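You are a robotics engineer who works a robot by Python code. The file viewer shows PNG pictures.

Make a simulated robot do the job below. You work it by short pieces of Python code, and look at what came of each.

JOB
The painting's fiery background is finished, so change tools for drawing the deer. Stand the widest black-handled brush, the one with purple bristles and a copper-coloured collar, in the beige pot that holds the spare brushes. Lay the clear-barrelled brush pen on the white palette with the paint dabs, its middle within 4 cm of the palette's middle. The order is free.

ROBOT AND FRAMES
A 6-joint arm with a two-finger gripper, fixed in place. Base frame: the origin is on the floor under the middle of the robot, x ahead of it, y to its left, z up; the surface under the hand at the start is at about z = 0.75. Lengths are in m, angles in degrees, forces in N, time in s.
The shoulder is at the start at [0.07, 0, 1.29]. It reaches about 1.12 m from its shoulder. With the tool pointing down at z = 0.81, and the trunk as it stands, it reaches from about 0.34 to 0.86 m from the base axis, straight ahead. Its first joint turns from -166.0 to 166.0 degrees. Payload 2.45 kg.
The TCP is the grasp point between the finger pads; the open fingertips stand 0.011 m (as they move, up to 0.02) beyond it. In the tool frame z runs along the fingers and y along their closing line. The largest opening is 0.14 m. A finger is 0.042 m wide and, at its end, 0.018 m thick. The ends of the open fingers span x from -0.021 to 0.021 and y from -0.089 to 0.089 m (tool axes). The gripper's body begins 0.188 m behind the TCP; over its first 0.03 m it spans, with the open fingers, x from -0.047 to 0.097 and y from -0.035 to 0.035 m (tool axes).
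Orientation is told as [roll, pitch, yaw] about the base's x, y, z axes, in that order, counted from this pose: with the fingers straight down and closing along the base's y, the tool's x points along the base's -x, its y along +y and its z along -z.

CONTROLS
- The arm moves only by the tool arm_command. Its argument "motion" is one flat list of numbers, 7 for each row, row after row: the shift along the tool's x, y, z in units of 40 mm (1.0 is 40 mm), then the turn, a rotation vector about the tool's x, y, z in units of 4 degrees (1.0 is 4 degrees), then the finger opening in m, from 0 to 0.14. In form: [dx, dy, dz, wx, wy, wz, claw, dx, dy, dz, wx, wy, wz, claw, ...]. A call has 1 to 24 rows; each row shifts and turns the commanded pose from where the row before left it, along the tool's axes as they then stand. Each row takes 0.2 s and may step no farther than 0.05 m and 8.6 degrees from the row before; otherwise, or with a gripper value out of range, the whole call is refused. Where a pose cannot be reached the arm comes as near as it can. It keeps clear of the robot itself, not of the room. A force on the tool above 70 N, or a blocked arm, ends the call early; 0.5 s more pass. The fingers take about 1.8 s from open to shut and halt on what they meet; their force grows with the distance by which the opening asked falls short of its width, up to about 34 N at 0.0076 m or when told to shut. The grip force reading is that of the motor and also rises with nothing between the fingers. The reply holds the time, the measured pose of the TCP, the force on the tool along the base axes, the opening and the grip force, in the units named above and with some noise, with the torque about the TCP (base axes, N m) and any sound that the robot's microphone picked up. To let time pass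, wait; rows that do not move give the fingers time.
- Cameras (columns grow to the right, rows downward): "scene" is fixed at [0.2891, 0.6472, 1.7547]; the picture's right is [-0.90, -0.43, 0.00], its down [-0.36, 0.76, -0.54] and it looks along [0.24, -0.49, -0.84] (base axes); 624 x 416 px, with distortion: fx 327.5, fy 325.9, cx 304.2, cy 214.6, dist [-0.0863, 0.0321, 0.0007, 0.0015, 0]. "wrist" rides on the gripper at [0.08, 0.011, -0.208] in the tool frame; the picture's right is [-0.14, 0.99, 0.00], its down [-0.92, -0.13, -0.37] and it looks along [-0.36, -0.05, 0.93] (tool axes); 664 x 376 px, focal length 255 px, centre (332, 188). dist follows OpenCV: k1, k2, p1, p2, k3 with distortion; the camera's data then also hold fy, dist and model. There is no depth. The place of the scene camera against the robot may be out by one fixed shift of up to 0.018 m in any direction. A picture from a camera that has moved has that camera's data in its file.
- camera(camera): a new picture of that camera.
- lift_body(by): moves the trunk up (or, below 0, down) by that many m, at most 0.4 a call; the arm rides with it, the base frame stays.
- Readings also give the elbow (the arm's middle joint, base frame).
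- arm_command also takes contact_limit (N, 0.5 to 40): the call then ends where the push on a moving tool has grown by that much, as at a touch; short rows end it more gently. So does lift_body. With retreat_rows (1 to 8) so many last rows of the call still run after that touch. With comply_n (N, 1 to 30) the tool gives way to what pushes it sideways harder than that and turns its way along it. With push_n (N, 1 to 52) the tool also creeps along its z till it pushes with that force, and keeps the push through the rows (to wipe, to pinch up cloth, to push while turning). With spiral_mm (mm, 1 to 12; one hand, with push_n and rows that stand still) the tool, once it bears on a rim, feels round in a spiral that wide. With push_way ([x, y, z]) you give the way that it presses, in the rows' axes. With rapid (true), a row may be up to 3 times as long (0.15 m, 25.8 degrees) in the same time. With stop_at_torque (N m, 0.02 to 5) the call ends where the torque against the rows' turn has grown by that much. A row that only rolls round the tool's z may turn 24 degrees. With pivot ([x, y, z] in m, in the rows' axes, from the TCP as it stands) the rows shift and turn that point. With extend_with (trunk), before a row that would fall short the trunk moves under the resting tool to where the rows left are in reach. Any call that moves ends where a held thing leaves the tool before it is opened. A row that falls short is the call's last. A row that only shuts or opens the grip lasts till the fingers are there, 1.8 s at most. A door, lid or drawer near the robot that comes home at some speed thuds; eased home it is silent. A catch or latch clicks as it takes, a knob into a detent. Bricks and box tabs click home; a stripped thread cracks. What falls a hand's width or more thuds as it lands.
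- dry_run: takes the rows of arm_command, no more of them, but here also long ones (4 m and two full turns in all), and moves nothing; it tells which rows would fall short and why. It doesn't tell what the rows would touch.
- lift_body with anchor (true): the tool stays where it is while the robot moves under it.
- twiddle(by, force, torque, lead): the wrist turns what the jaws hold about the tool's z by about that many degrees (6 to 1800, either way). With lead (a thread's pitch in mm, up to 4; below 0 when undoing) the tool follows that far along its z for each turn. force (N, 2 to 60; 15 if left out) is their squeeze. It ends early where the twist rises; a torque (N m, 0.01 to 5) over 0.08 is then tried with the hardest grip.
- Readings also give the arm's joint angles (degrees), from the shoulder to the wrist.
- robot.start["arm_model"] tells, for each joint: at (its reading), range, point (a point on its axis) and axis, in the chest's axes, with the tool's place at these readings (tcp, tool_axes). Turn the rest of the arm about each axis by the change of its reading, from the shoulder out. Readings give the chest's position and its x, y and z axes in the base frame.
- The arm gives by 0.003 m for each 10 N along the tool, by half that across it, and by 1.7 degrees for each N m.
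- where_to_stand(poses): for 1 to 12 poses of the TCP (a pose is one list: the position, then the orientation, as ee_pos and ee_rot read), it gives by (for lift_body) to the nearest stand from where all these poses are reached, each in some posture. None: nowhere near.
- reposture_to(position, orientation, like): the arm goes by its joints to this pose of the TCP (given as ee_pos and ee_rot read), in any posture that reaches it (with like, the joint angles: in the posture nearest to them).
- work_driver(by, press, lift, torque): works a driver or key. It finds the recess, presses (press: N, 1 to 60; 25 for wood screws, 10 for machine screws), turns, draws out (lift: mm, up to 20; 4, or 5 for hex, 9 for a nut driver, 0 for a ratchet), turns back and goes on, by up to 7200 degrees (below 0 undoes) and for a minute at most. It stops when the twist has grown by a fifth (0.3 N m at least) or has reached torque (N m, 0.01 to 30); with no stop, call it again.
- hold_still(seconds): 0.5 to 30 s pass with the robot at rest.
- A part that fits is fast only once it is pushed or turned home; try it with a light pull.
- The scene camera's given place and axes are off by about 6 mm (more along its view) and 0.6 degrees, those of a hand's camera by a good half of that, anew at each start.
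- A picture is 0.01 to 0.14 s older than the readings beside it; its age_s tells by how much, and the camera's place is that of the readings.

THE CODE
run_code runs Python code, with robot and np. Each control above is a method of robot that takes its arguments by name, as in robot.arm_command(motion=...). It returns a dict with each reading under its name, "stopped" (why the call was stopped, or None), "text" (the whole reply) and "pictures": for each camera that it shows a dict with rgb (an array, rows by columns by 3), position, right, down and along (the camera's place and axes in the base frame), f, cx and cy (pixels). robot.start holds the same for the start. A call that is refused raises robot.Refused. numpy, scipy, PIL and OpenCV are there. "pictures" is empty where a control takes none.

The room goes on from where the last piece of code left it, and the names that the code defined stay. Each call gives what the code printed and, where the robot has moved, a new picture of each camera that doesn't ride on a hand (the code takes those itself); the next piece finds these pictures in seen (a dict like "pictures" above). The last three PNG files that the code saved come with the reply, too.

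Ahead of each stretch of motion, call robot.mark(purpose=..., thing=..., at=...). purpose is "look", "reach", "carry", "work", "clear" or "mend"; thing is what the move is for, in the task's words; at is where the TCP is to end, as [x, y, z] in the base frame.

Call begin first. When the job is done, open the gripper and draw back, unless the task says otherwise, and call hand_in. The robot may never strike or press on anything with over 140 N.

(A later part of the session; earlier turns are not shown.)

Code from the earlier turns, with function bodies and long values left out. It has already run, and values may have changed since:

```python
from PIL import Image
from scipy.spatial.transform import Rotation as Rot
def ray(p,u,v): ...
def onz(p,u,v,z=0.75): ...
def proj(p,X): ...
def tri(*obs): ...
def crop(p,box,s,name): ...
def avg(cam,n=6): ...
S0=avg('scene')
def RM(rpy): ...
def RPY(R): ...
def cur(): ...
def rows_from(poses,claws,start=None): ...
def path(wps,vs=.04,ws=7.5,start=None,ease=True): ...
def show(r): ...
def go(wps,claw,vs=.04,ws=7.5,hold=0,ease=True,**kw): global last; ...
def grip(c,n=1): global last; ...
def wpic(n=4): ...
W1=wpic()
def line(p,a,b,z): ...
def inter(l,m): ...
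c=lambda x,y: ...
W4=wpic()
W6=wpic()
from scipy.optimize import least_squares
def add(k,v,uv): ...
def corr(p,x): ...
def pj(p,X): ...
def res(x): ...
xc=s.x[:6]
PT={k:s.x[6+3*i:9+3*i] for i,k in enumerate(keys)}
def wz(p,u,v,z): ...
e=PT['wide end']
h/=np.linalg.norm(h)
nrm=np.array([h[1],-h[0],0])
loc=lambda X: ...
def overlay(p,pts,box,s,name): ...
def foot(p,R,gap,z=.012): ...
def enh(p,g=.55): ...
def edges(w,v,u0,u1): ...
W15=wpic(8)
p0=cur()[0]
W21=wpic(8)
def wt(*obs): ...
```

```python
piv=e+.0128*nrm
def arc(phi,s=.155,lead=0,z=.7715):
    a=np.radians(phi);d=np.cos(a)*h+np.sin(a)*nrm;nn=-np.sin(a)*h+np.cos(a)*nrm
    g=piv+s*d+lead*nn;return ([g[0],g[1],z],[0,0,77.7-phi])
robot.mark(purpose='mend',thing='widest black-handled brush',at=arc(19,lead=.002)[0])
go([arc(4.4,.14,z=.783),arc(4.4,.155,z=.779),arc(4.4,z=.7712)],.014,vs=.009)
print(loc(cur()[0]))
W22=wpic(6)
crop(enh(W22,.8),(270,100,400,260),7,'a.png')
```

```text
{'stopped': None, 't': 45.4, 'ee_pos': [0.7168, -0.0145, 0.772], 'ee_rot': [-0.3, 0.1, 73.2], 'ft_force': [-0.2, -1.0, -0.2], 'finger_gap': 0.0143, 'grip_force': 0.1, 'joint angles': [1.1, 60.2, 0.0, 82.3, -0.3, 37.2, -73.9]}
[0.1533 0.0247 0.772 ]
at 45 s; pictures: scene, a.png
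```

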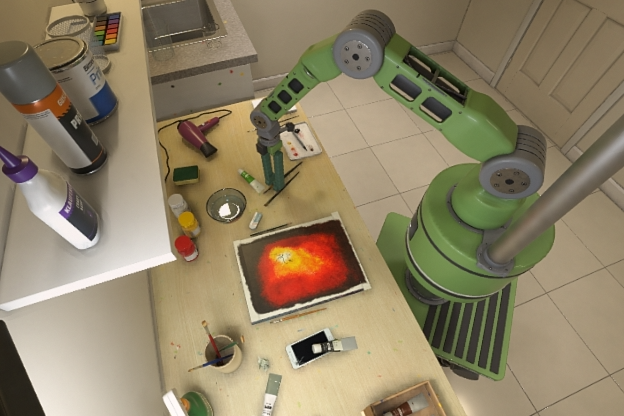

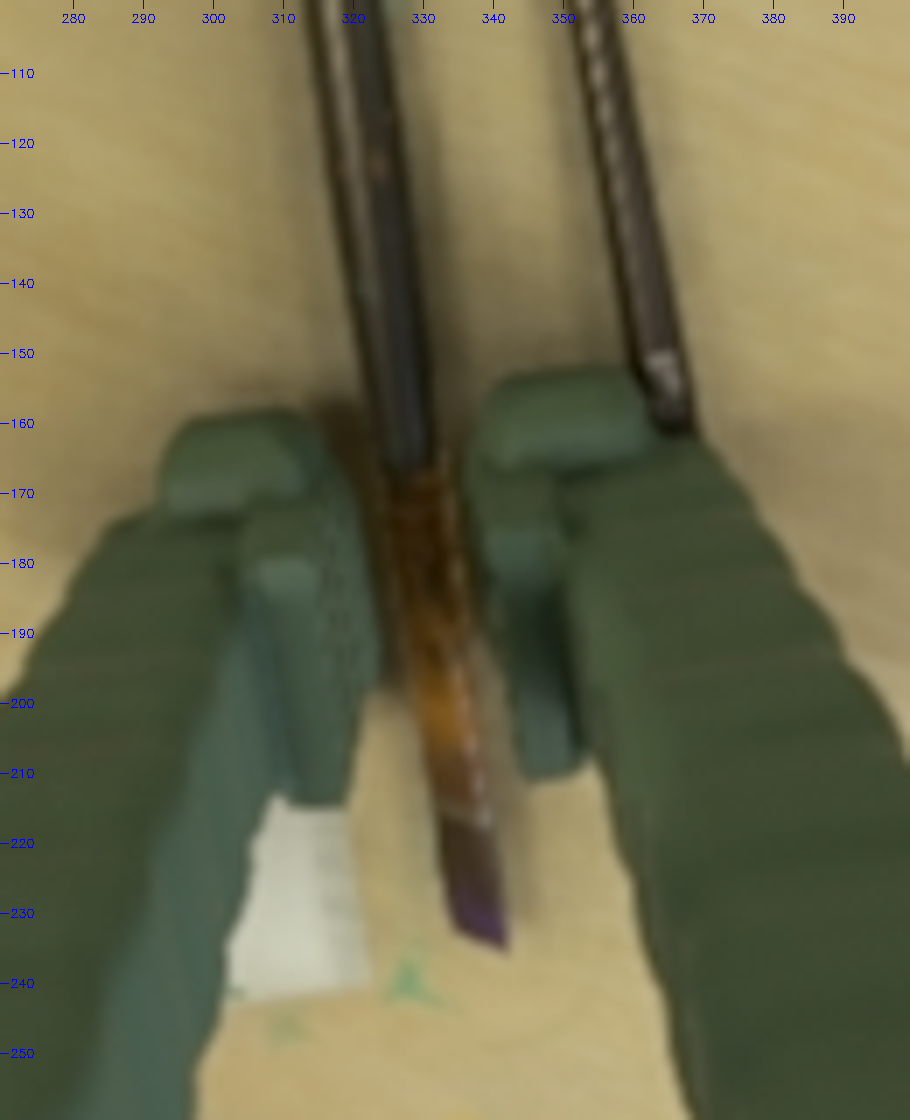

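```python
go([arc(8,lead=.002,z=.7712),arc(12,lead=.002,z=.7712)],.014,vs=.004,ease=False,contact_limit=5)
print(loc(cur()[0]))
W23=wpic(6)
def ov2(w,box,s,name):
    T=lambda a,b,z:e*[1,1,0]+a*h+b*nrm+[0,0,z]
    overlay(enh(w,.8),[[T(.186,.0441,.7505),T(.2203,.0477,.751),T(.2089,.0997,.7627),T(.182,.0982,.7562)]],box,s,name)
ov2(W23,(270,20,400,270),5,'a.png')
crop(avg('scene'),(225,145,325,225),9,'c.png')
```

```text
{'stopped': None, 't': 47.1, 'ee_pos': [0.7399, -0.0207, 0.7702], 'ee_rot': [0.4, -0.2, 65.5], 'ft_force': [0.3, 0.3, 0.1], 'finger_gap': 0.0143, 'grip_force': 0.1, 'joint angles': [1.8, 63.1, 0.0, 75.9, 0.4, 41.3, -67.7]}
[0.1521 0.0486 0.7702]
at 47 s; pictures: scene, a.png, c.png
```

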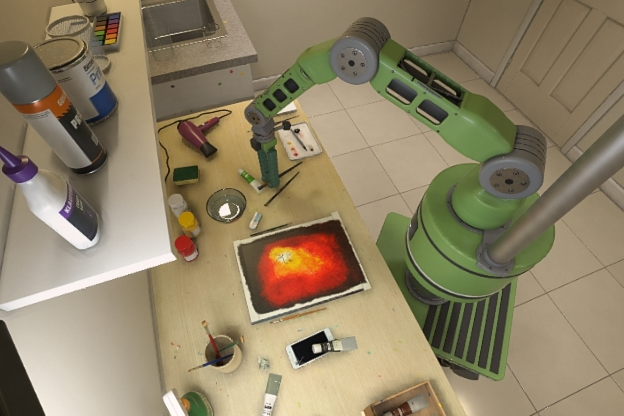

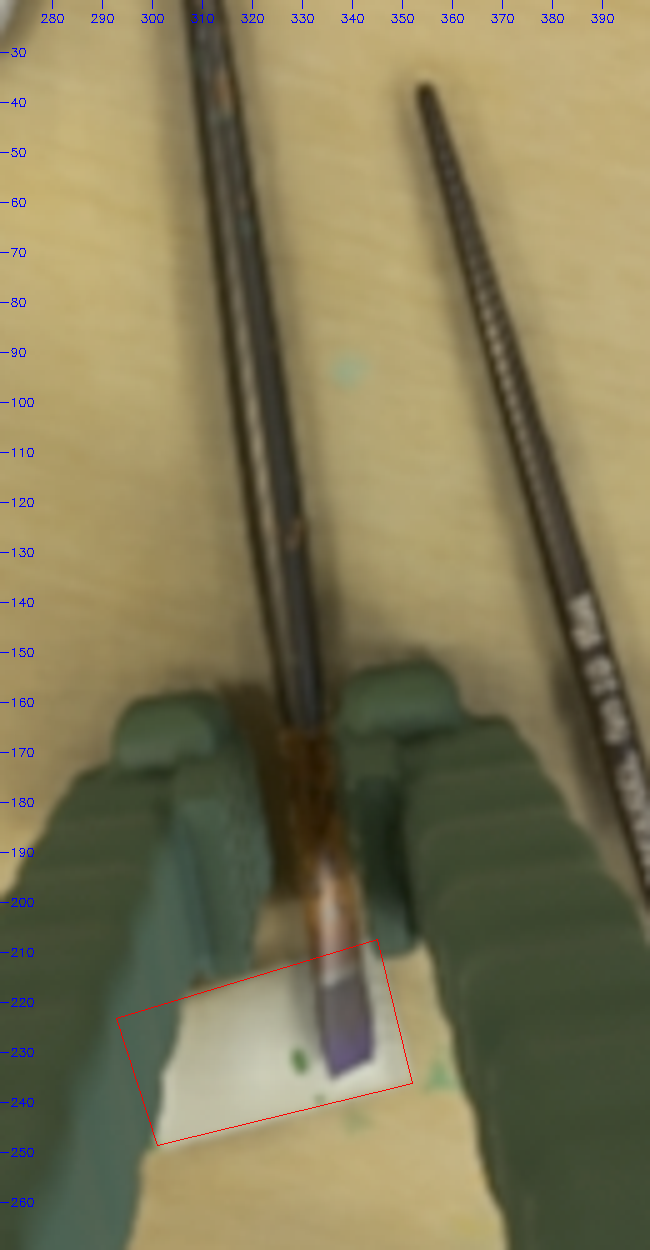

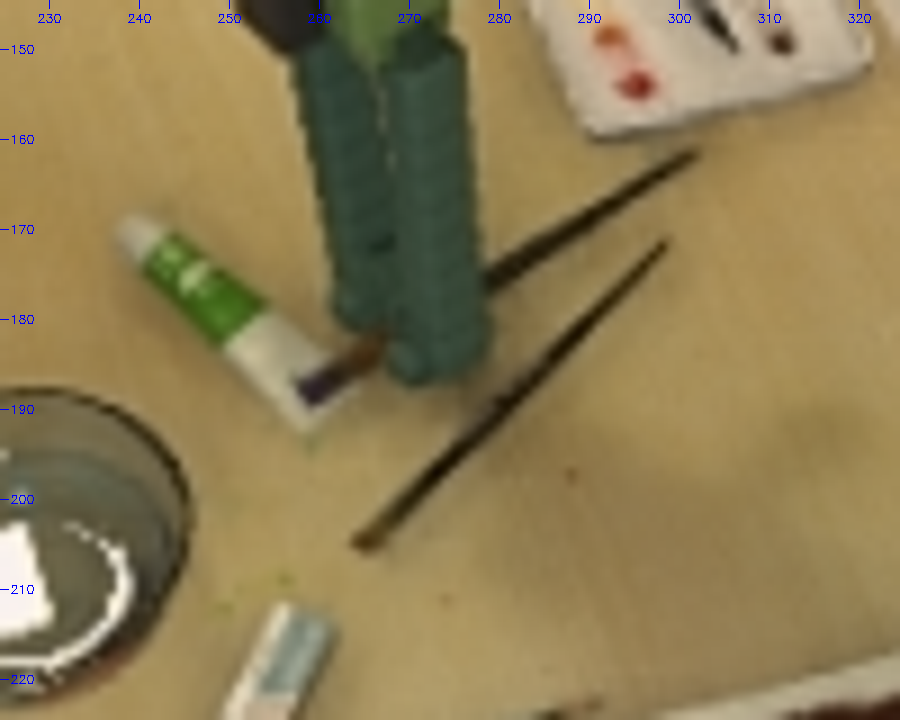

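```python
go([arc(16,lead=.002,z=.7712),arc(20,lead=.002,z=.7712)],.014,vs=.004,ease=False,contact_limit=5)
print(loc(cur()[0]))
W24=wpic(6)
ov2(W24,(270,0,400,270),5,'a.png')
crop(avg('scene'),(225,145,325,225),9,'c.png')
```

```text
{'stopped': None, 't': 49.1, 'ee_pos': [0.7564, -0.0313, 0.7709], 'ee_rot': [0.3, 0.2, 58.2], 'ft_force': [0.4, -0.7, 0.4], 'finger_gap': 0.0143, 'grip_force': 0.1, 'joint angles': [2.6, 64.9, 0.0, 71.2, -0.1, 44.1, -60.8]}
[0.1453 0.067  0.7709]
at 49 s; pictures: scene, a.png, c.png
```

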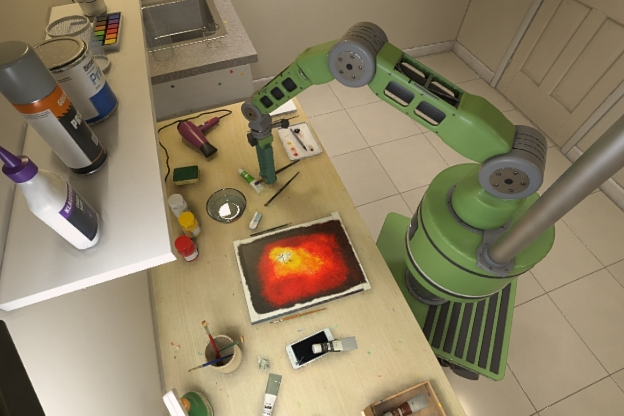

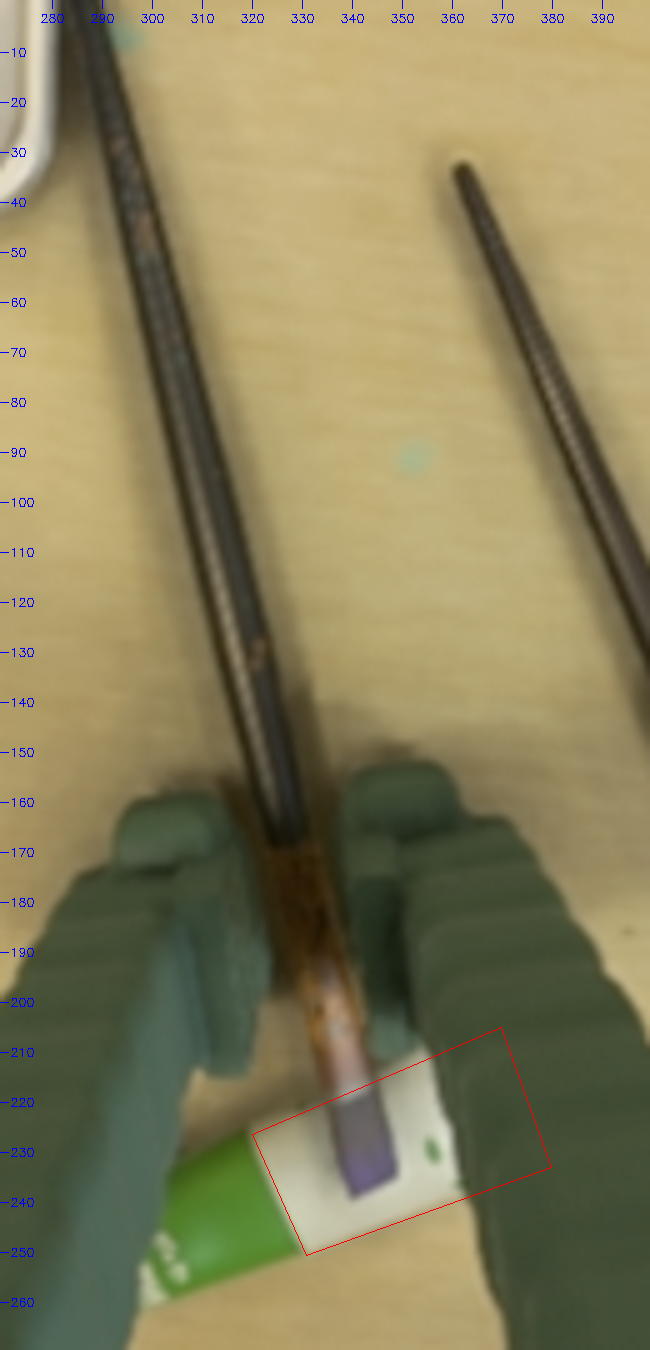

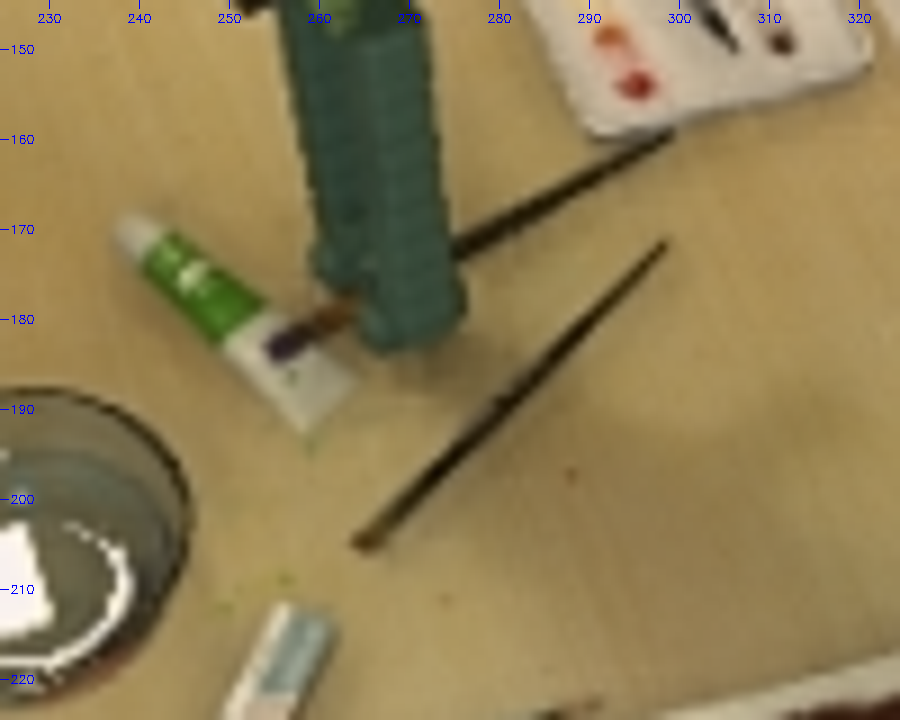

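```python
last=robot.arm_command(motion=[0,0,.015,0,0,0,.014]+[0,0,0,0,0,0,.0045]*3,push_n=3);show(last)
W25=wpic(6)
ov2(W25,(270,0,400,270),5,'a.png')
```

```text
{'stopped': None, 't': 51.2, 'ee_pos': [0.7549, -0.0321, 0.7699], 'ee_rot': [0.2, 0.3, 57.9], 'ft_force': [0.0, -0.3, 2.1], 'finger_gap': 0.0107, 'grip_force': 20.7, 'joint angles': [2.7, 65.1, 0.0, 71.2, -0.1, 43.9, -60.5]}
at 51 s; pictures: scene, a.png
```

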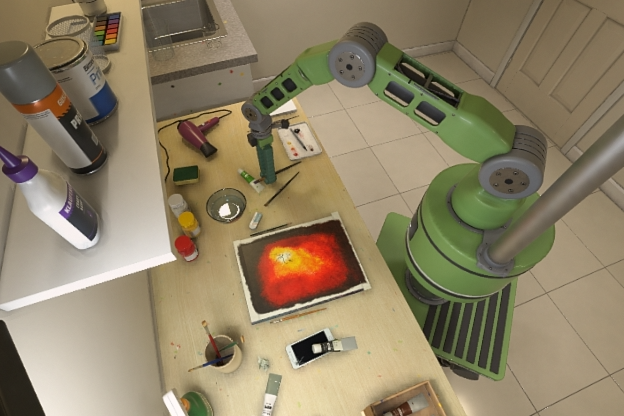

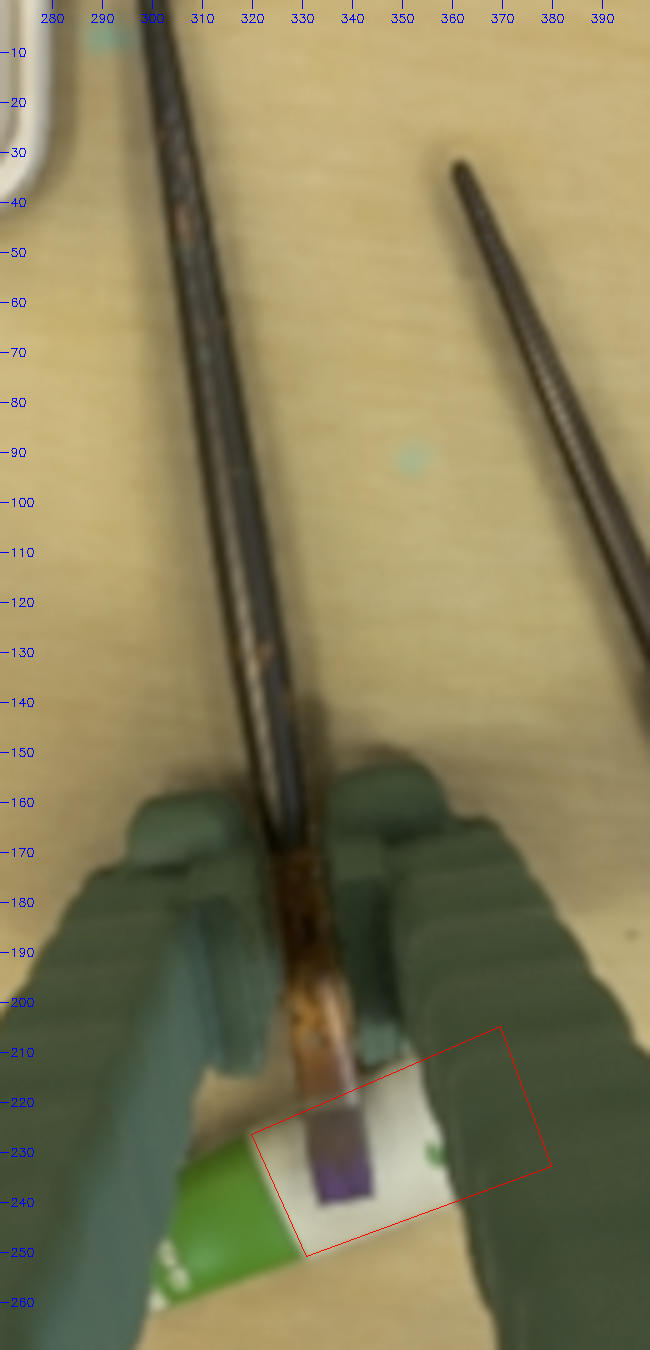

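```python
p0=cur()[0]
robot.mark(purpose='carry',thing='widest black-handled brush',at=[.55,.6,.91])
go([([p0[0],p0[1],.785],[0,0,58]),([p0[0]-.005,p0[1]+.003,.82],[0,0,58])],.0045,vs=.01)
W26=wpic(8)
Image.fromarray(W26['rgb']).resize((1328,752),Image.BICUBIC).save('a.png')
S2=avg('scene',8)
crop(S2,(215,125,335,225),8,'c.png')
```

```text
{'stopped': None, 't': 53.0, 'ee_pos': [0.7516, -0.0295, 0.8182], 'ee_rot': [-0.1, -0.2, 57.8], 'ft_force': [-0.2, 0.4, -0.7], 'finger_gap': 0.0107, 'grip_force': 21.0, 'joint angles': [2.5, 59.3, 0.0, 75.1, 0.2, 45.4, -60.6]}
at 53 s; pictures: scene, a.png, c.png
```

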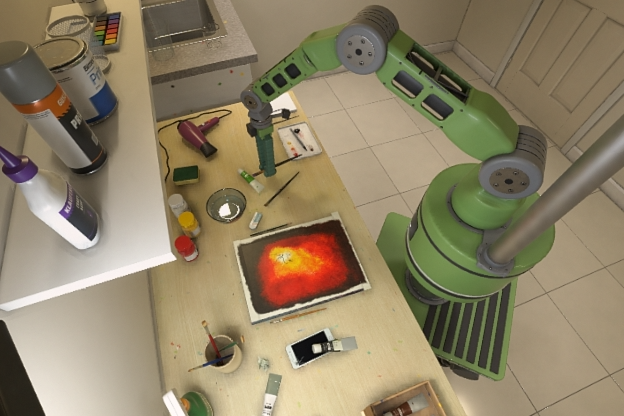

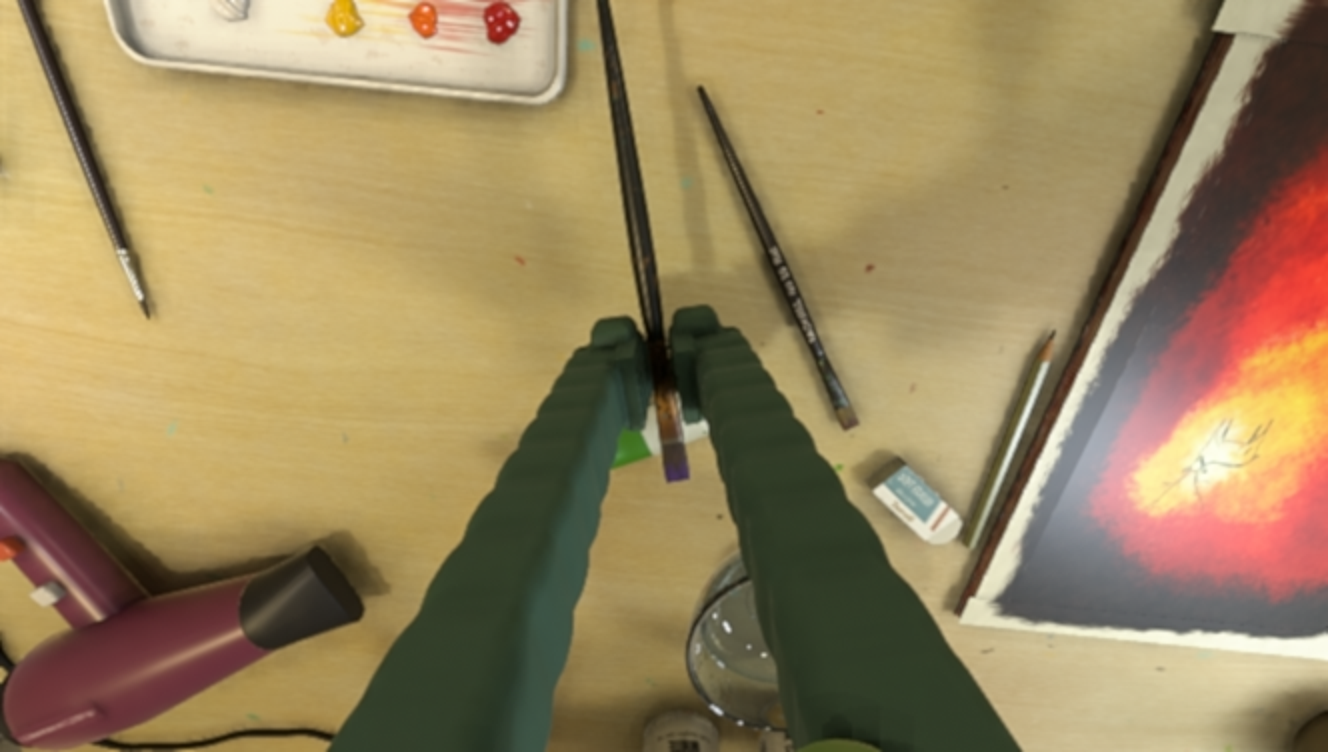

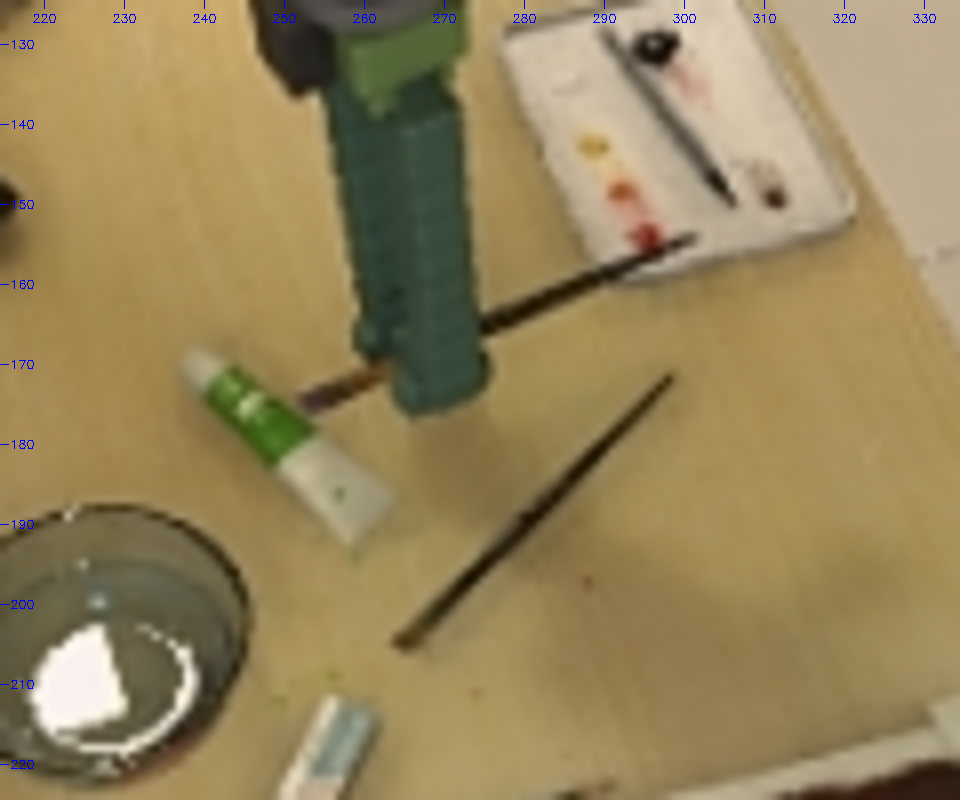

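```python
crop(W1,(520,230,664,376),8,'a.png')
crop(S2,(235,290,365,400),9,'b.png')
crop(enh(avg('scene',16),.7),(183,315,250,378),17,'c.png')
```

```text
at 53 s; pictures: a.png, b.png, c.png
```

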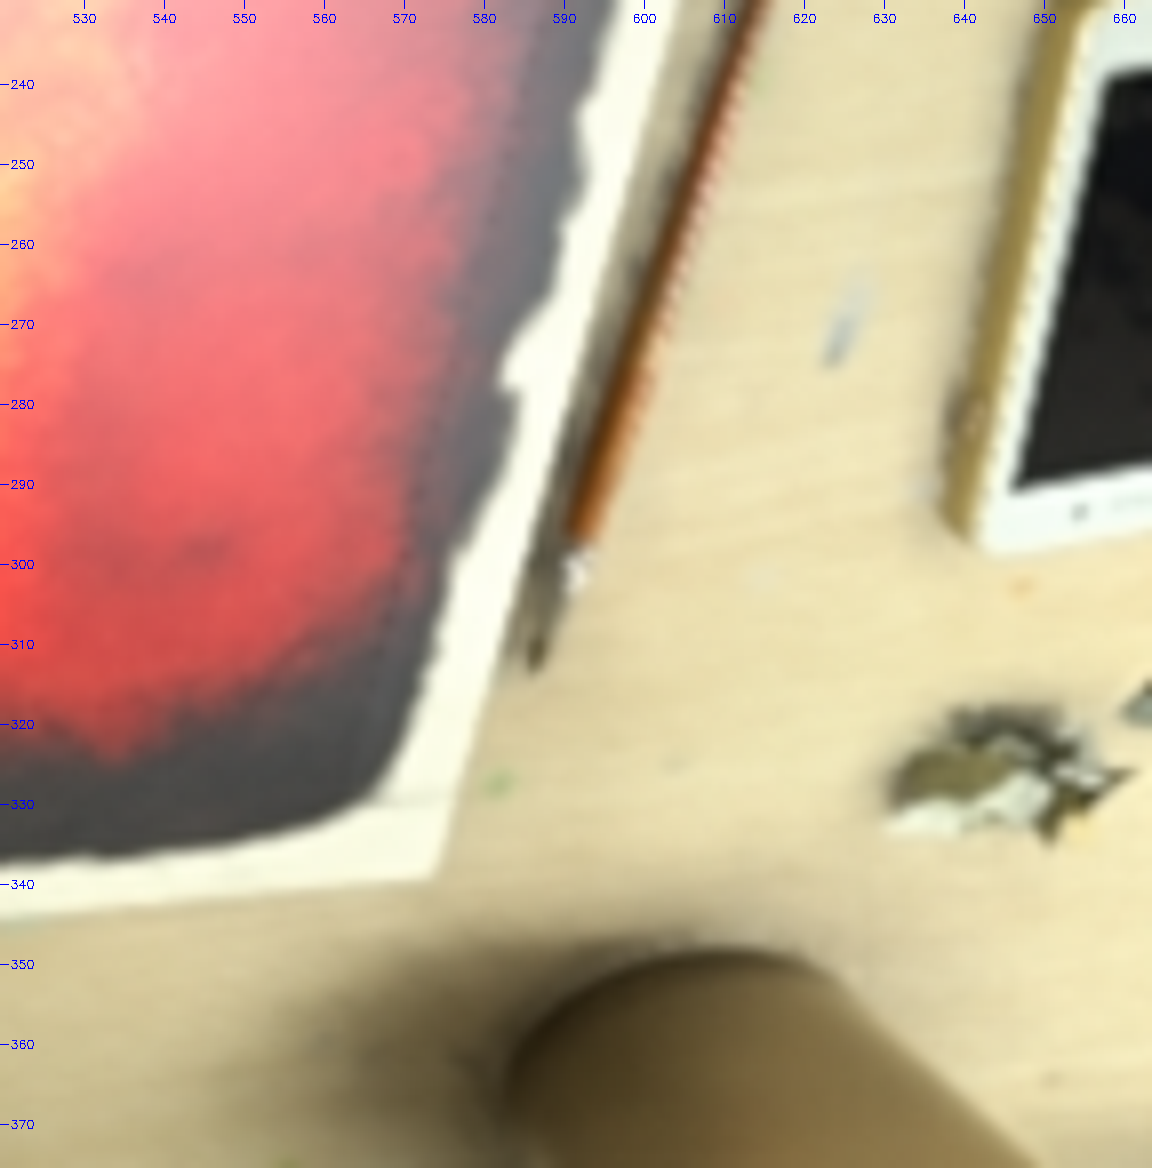

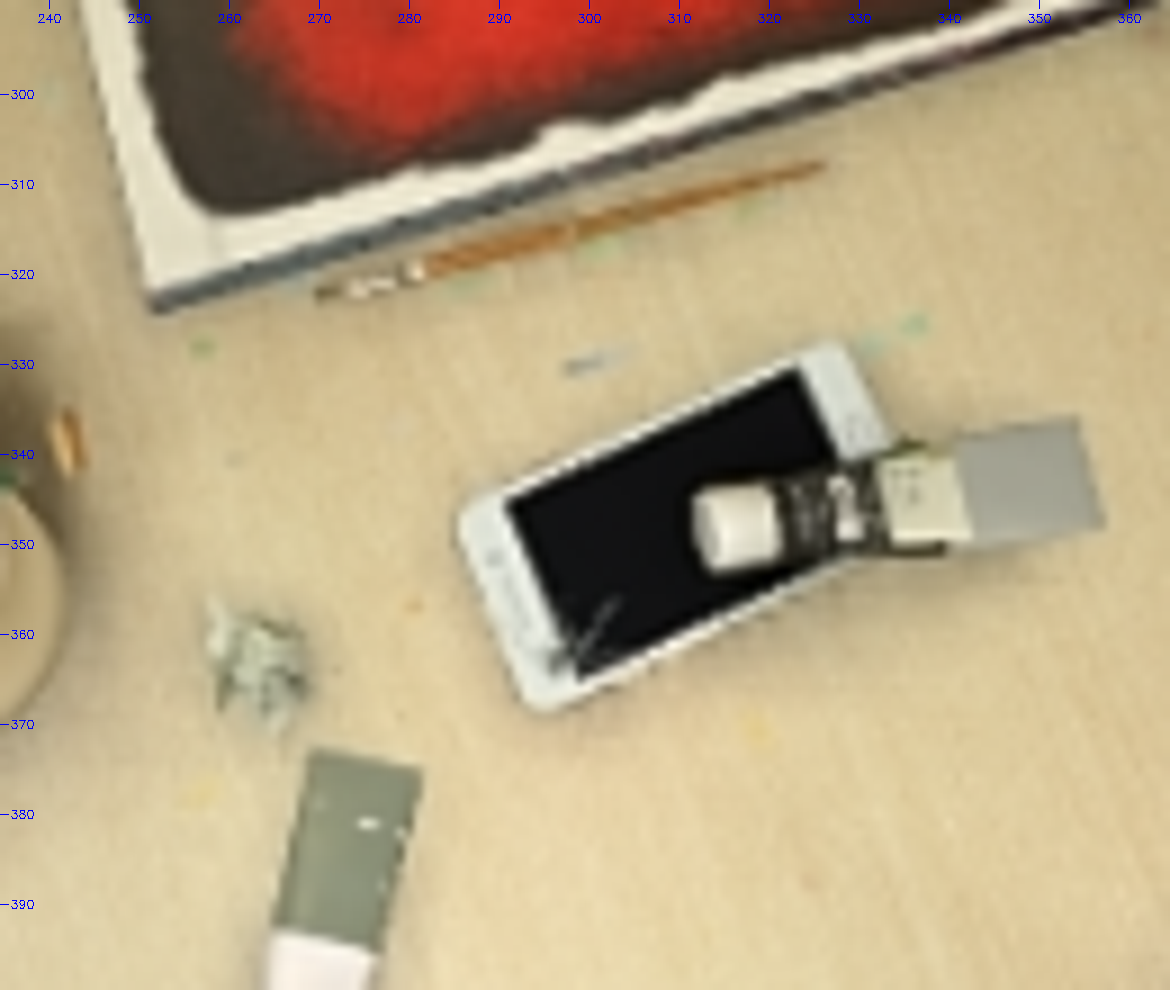

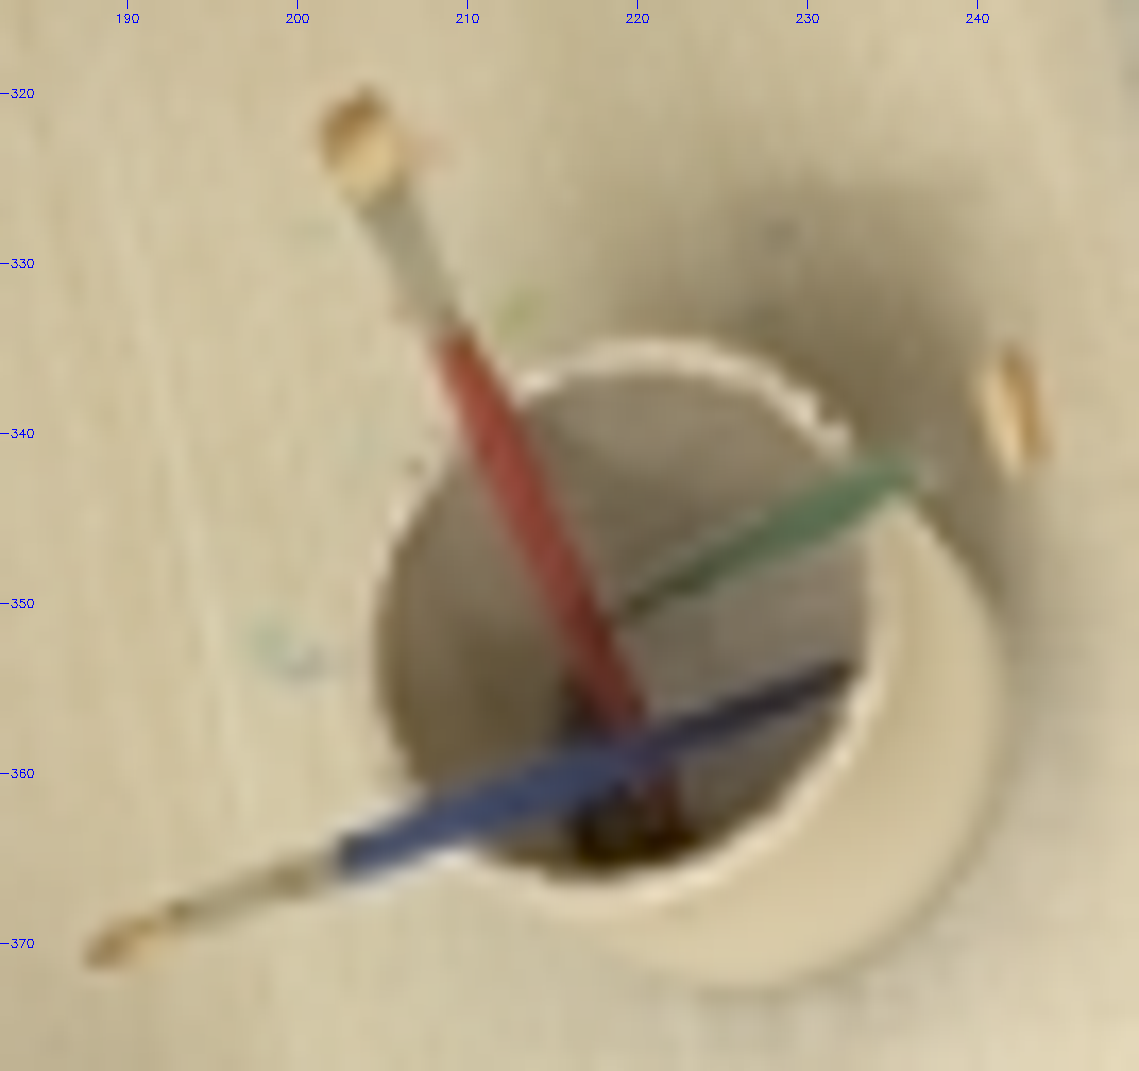

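```python
SC=[(PT['spot'],(288,197.2)),(PT['red dab'],(295.2,154)),(PT['black dab'],(296.3,130.4)),(PT['orange'],(292.2,148.5)),(PT['yellow'],(288.6,142.7)),(PT['brown'],(311.2,149.2)),
 (PT['wide end'],(304.2,162)),(PT['thin tip'],(263.7,205)),(PT['gspot'],(256,208.8)),(PT['spot2'],(274,211)),(PT['tubespot'],(257,186.2)),
 (wz(W1,582,327.4,.75),(257,328)),(wz(W1,624.6,272,.75),(299.3,330)),(wz(W1,647.2,302.8,.75),(280.7,356.7)),(wz(W1,646,291,.758),(290.6,345.2)),(wz(W1,391.3,100.6,.75),(354.3,207.3))]
def ps(x,X): return proj(corr(S0,x),X)-.5
def rs(x): return np.r_[np.concatenate([(ps(x,X)-uv)/.6 for X,uv in SC]),x[:3]/.012,x[3:]/.01]
s=least_squares(rs,np.zeros(6),loss='soft_l1');xs=s.x;print(xs[:3],np.degrees(xs[3:]));print(np.round(s.fun[:-6].reshape(-1,2)*.6,1).tolist())
Sc=corr(S0,xs);print(Sc['position'])
def sz(u,v,z): return onz(Sc,u+.5,v+.5,z)
def circ(P):
    P=np.array(P)[:,:2];A_=np.c_[2*P,np.ones(len(P))];c_=np.linalg.lstsq(A_,(P**2).sum(1),rcond=None)[0];return c_[:2],np.sqrt(c_[2]+c_[:2]@c_[:2])
bot=[(240.3,349),(241.6,356),(239.8,363),(235,369.5),(227,372.8),(220,371.3)]
print('bottom S',circ([sz(*a,.753) for a in bot]))
print('bottom W1',circ([wz(W1,*a,.751) for a in[(582,368),(584,361),(591,354),(600,349.5),(610,347.8),(619,350)]]))
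rim=[(214,337),(221,335.3),(228,337),(232,340.5),(234.2,350),(232.5,356.5),(227,364.3),(218,367.3),(211,365.8),(205.5,359),(204,352),(206,344.5)]
for z in(.83,.84,.85,.86):
    c_,r_=circ([sz(*a,z) for a in rim]);print(z,c_,r_,[np.degrees(np.arctan2(*(sz(*a,z)[:2]-c_)[::-1])).round() for a in[(211.5,340.5),(208.5,362.7),(232.5,344)]])
for nm,a in[('red',(203,321)),('blue',(187.8,371)),('green',(243,338))]:
    print(nm,[sz(*a,z) for z in(.9,.93)])
```

```text
[0.0069 0.0011 0.0113] [-0.3075  0.3138  0.1607]
[[0.2, -0.3], [-0.0, -0.1], [-0.3, 0.1], [-0.2, -0.1], [0.1, 0.0], [0.1, 0.3], [-0.1, 0.2], [0.5, -0.5], [0.3, -0.1], [0.2, -0.1], [-0.1, 0.4], [-0.0, 0.3], [0.1, 0.0], [-0.3, 0.2], [0.0, -0.2], [-0.7, -0.0]]
[0.2852 0.6395 1.7446]
bottom S (array([0.5449, 0.5967]), np.float64(0.04215027693801268))
bottom W1 (array([0.5408, 0.5969]), np.float64(0.03745408204025423))
0.83 [0.5514 0.5962] 0.04072972331230868 [np.float64(-22.0), np.float64(76.0), np.float64(-126.0)]
0.84 [0.5485 0.5967] 0.040284403989562546 [np.float64(-22.0), np.float64(76.0), np.float64(-126.0)]
0.85 [0.5456 0.5971] 0.03983908466681763 [np.float64(-22.0), np.float64(76.0), np.float64(-126.0)]
0.86 [0.5427 0.5976] 0.03939376534408244 [np.float64(-22.0), np.float64(76.0), np.float64(-126.0)]
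red [array([0.6085, 0.5559, 0.9   ]), array([0.597 , 0.5589, 0.93  ])]
blue [array([0.5738, 0.6728, 0.9   ]), array([0.5636, 0.6716, 0.93  ])]
green [array([0.4941, 0.5469, 0.9   ]), array([0.4867, 0.5502, 0.93  ])]
at 53 s; pictures: none, as the robot has not moved
```

```python
AM=robot.start['arm_model']
def FK(qd,chest):
    Rr=np.eye(3);t=np.zeros(3);pts=[]
    for i in range(7):
        ax=np.array(AM['axis'][i]);pt=np.array(AM['point'][i]);pts.append(Rr@pt+t+chest)
        if np.linalg.norm(ax)<.5: continue
        Ri=Rot.from_rotvec(ax/np.linalg.norm(ax)*np.radians(qd[i]-AM['at'][i])).as_matrix()
        t=t+Rr@(pt-Ri@pt);Rr=Rr@Ri
    return Rr@np.array(AM['tcp'])+t+chest,Rr@np.array(AM['tool_axes']).T,pts
def IK(p,R,q0,chest):
    def f(x):
        a,b,_=FK(np.insert(x,2,0),chest);return np.r_[(a-p)*10,Rot.from_matrix(b@R.T).as_rotvec()]
    return np.insert(least_squares(f,np.delete(q0,2)).x,2,0)
chest=np.array(last['chest position'])
print(FK(last['joint angles'],chest)[0],last['ee_pos'])
HD=np.array([.155,0,.0182])  # handle end in the tool frame
wps=[([.735,.0,.88],[0,-4,59]),([.64,.22,1.0],[0,-33,74]),([.556,.465,1.04],[0,-66,88])]
print(RM(wps[-1][1]))
full=path(wps,vs=.035,ws=5)
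p1=full[-1]
full2=path([([.549,.58,1.04],[0,-87,91]),([.549,.58,.915],[0,-87,91])],start=p1)
qq=np.array(last['joint angles'],float)
for p,R in full+full2:
    qq=IK(p,R,qq,chest);pts=FK(qq,chest)[2]
    print(p.round(3),qq.round(0),'handle z',round((p+R@HD)[2],3),'elbow',pts[3].round(2),'wrist',pts[5].round(2))
print(len(full),robot.dry_run(motion=rows_from(full,[.0045]*30))['text'])
```

```text
[ 0.751  -0.0282  0.8191] [0.7516, -0.0295, 0.8182]
[[-0.0142 -0.9994  0.0319]
 [-0.4065  0.0349  0.913 ]
 [-0.9135  0.     -0.4067]]
[ 0.748 -0.024  0.834] [  2.  57.   0.  77.   1.  45. -61.] handle z 0.813 elbow [ 0.44 -0.02  1.39] wrist [ 0.74 -0.03  1.15]
[ 0.74  -0.01   0.865] [  2.  53.   0.  81.   4.  45. -63.] handle z 0.839 elbow [ 0.43 -0.01  1.42] wrist [ 0.73 -0.02  1.18]
[0.731 0.007 0.888] [  2.  49.   0.  84.   7.  44. -66.] handle z 0.855 elbow [ 0.41 -0.01  1.44] wrist [ 0.72 -0.02  1.21]
[0.721 0.028 0.908] [  2.  46.   0.  88.  12.  43. -72.] handle z 0.866 elbow [ 0.4  -0.01  1.46] wrist [ 0.7  -0.02  1.22]
[0.71  0.053 0.927] [  1.  43.   0.  92.  18.  42. -77.] handle z 0.875 elbow [ 0.38 -0.01  1.48] wrist [ 0.68 -0.01  1.24]
[0.698 0.08  0.944] [  0.  40.   0.  96.  23.  41. -83.] handle z 0.883 elbow [ 0.37 -0.    1.5 ] wrist [ 0.66 -0.    1.25]
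[0.685 0.109 0.959] [ -1.  37.   0.  99.  29.  40. -88.] handle z 0.889 elbow [0.35 0.   1.51] wrist [0.65 0.01 1.26]
[0.672 0.14  0.973] [ -2.  35.   0. 102.  36.  40. -94.] handle z 0.894 elbow [0.34 0.01 1.52] wrist [0.63 0.02 1.27]
[0.66  0.17  0.985] [  -3.   33.    0.  105.   42.   39. -100.] handle z 0.898 elbow [0.33 0.02 1.53] wrist [0.61 0.03 1.27]
[0.647 0.201 0.995] [  -5.   32.    0.  108.   49.   39. -106.] handle z 0.9 elbow [0.32 0.02 1.53] wrist [0.6  0.04 1.27]
[0.636 0.23  1.003] [  -6.   31.    0.  110.   55.   40. -113.] handle z 0.9 elbow [0.32 0.03 1.54] wrist [0.59 0.06 1.27]
[0.625 0.26  1.01 ] [  -7.   31.    0.  111.   62.   42. -119.] handle z 0.899 elbow [0.31 0.03 1.54] wrist [0.58 0.07 1.26]
[0.614 0.29  1.017] [  -9.   31.    0.  113.   69.   44. -125.] handle z 0.898 elbow [0.32 0.04 1.54] wrist [0.57 0.08 1.25]
[0.603 0.321 1.024] [ -10.   32.    0.  114.   75.   46. -130.] handle z 0.898 elbow [0.32 0.05 1.53] wrist [0.57 0.09 1.24]
[0.592 0.352 1.03 ] [ -12.   33.    0.  114.   80.   48. -135.] handle z 0.897 elbow [0.32 0.05 1.53] wrist [0.56 0.1  1.23]
[0.582 0.384 1.034] [ -14.   34.    0.  115.   86.   51. -140.] handle z 0.896 elbow [0.33 0.07 1.52] wrist [0.56 0.12 1.22]
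[0.571 0.416 1.038] [ -16.   36.    0.  115.   91.   54. -145.] handle z 0.895 elbow [0.34 0.08 1.51] wrist [0.55 0.14 1.2 ]
[0.561 0.449 1.04 ] [ -19.   38.    0.  114.   96.   57. -149.] handle z 0.892 elbow [0.34 0.09 1.5 ] wrist [0.55 0.16 1.18]
[0.556 0.465 1.04 ] [ -20.   40.    0.  113.   98.   59. -151.] handle z 0.891 elbow [0.35 0.1  1.5 ] wrist [0.55 0.17 1.17]
[0.554 0.49  1.04 ] [ -22.   42.    0.  112.  102.   61. -153.] handle z 0.889 elbow [0.36 0.12 1.48] wrist [0.55 0.19 1.15]
[0.552 0.537 1.04 ] [ -25.   47.    0.  108.  108.   66. -156.] handle z 0.885 elbow [0.37 0.14 1.45] wrist [0.55 0.23 1.12]
[0.55 0.57 1.04] [ -28.   52.    0.  104.  112.   72. -158.] handle z 0.884 elbow [0.38 0.17 1.42] wrist [0.55 0.25 1.09]
[0.549 0.58  1.04 ] [ -28.   56.    0.  102.  114.   77. -160.] handle z 0.884 elbow [0.4  0.18 1.4 ] wrist [0.55 0.26 1.06]
[0.549 0.58  1.024] [ -28.   58.    0.  101.  115.   78. -161.] handle z 0.868 elbow [0.4  0.18 1.38] wrist [0.55 0.26 1.04]
[0.549 0.58  0.988] [ -28.   63.    0.   98.  115.   79. -163.] handle z 0.832 elbow [0.41 0.18 1.36] wrist [0.55 0.26 1.01]
[0.549 0.58  0.941] [ -28.   69.    0.   95.  115.   80. -165.] handle z 0.785 elbow [0.42 0.19 1.31] wrist [0.55 0.26 0.96]
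[0.549 0.58  0.915] [ -28.   72.    0.   92.  116.   80. -166.] handle z 0.759 elbow [0.43 0.19 1.29] wrist [0.55 0.26 0.93]
19 every row is in reach
at 53 s; pictures: scene
```

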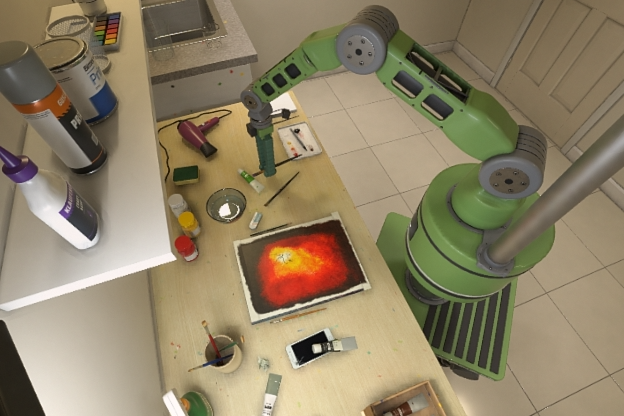

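```python
robot.mark(purpose='carry',thing='widest black-handled brush',at=[.549,.58,.915])
go(wps,.0045,vs=.035,ws=5)
W27=wpic(8);S3=avg('scene',8)
Image.fromarray(W27['rgb']).resize((1328,752),Image.BICUBIC).save('a.png')
crop(enh(W27,.8),(250,0,400,160),8,'b.png')
crop(S3,(170,230,310,385),7,'c.png')
```

```text
{'stopped': None, 't': 57.3, 'ee_pos': [0.5523, 0.464, 1.0386], 'ee_rot': [-0.5, -65.9, 88.5], 'ft_force': [0.0, 0.9, -0.1], 'finger_gap': 0.0107, 'grip_force': 19.8, 'joint angles': [-20.0, 39.6, 0.0, 114.0, 98.4, 58.8, -151.4]}
at 57 s; pictures: scene, a.png, b.png, c.png
```

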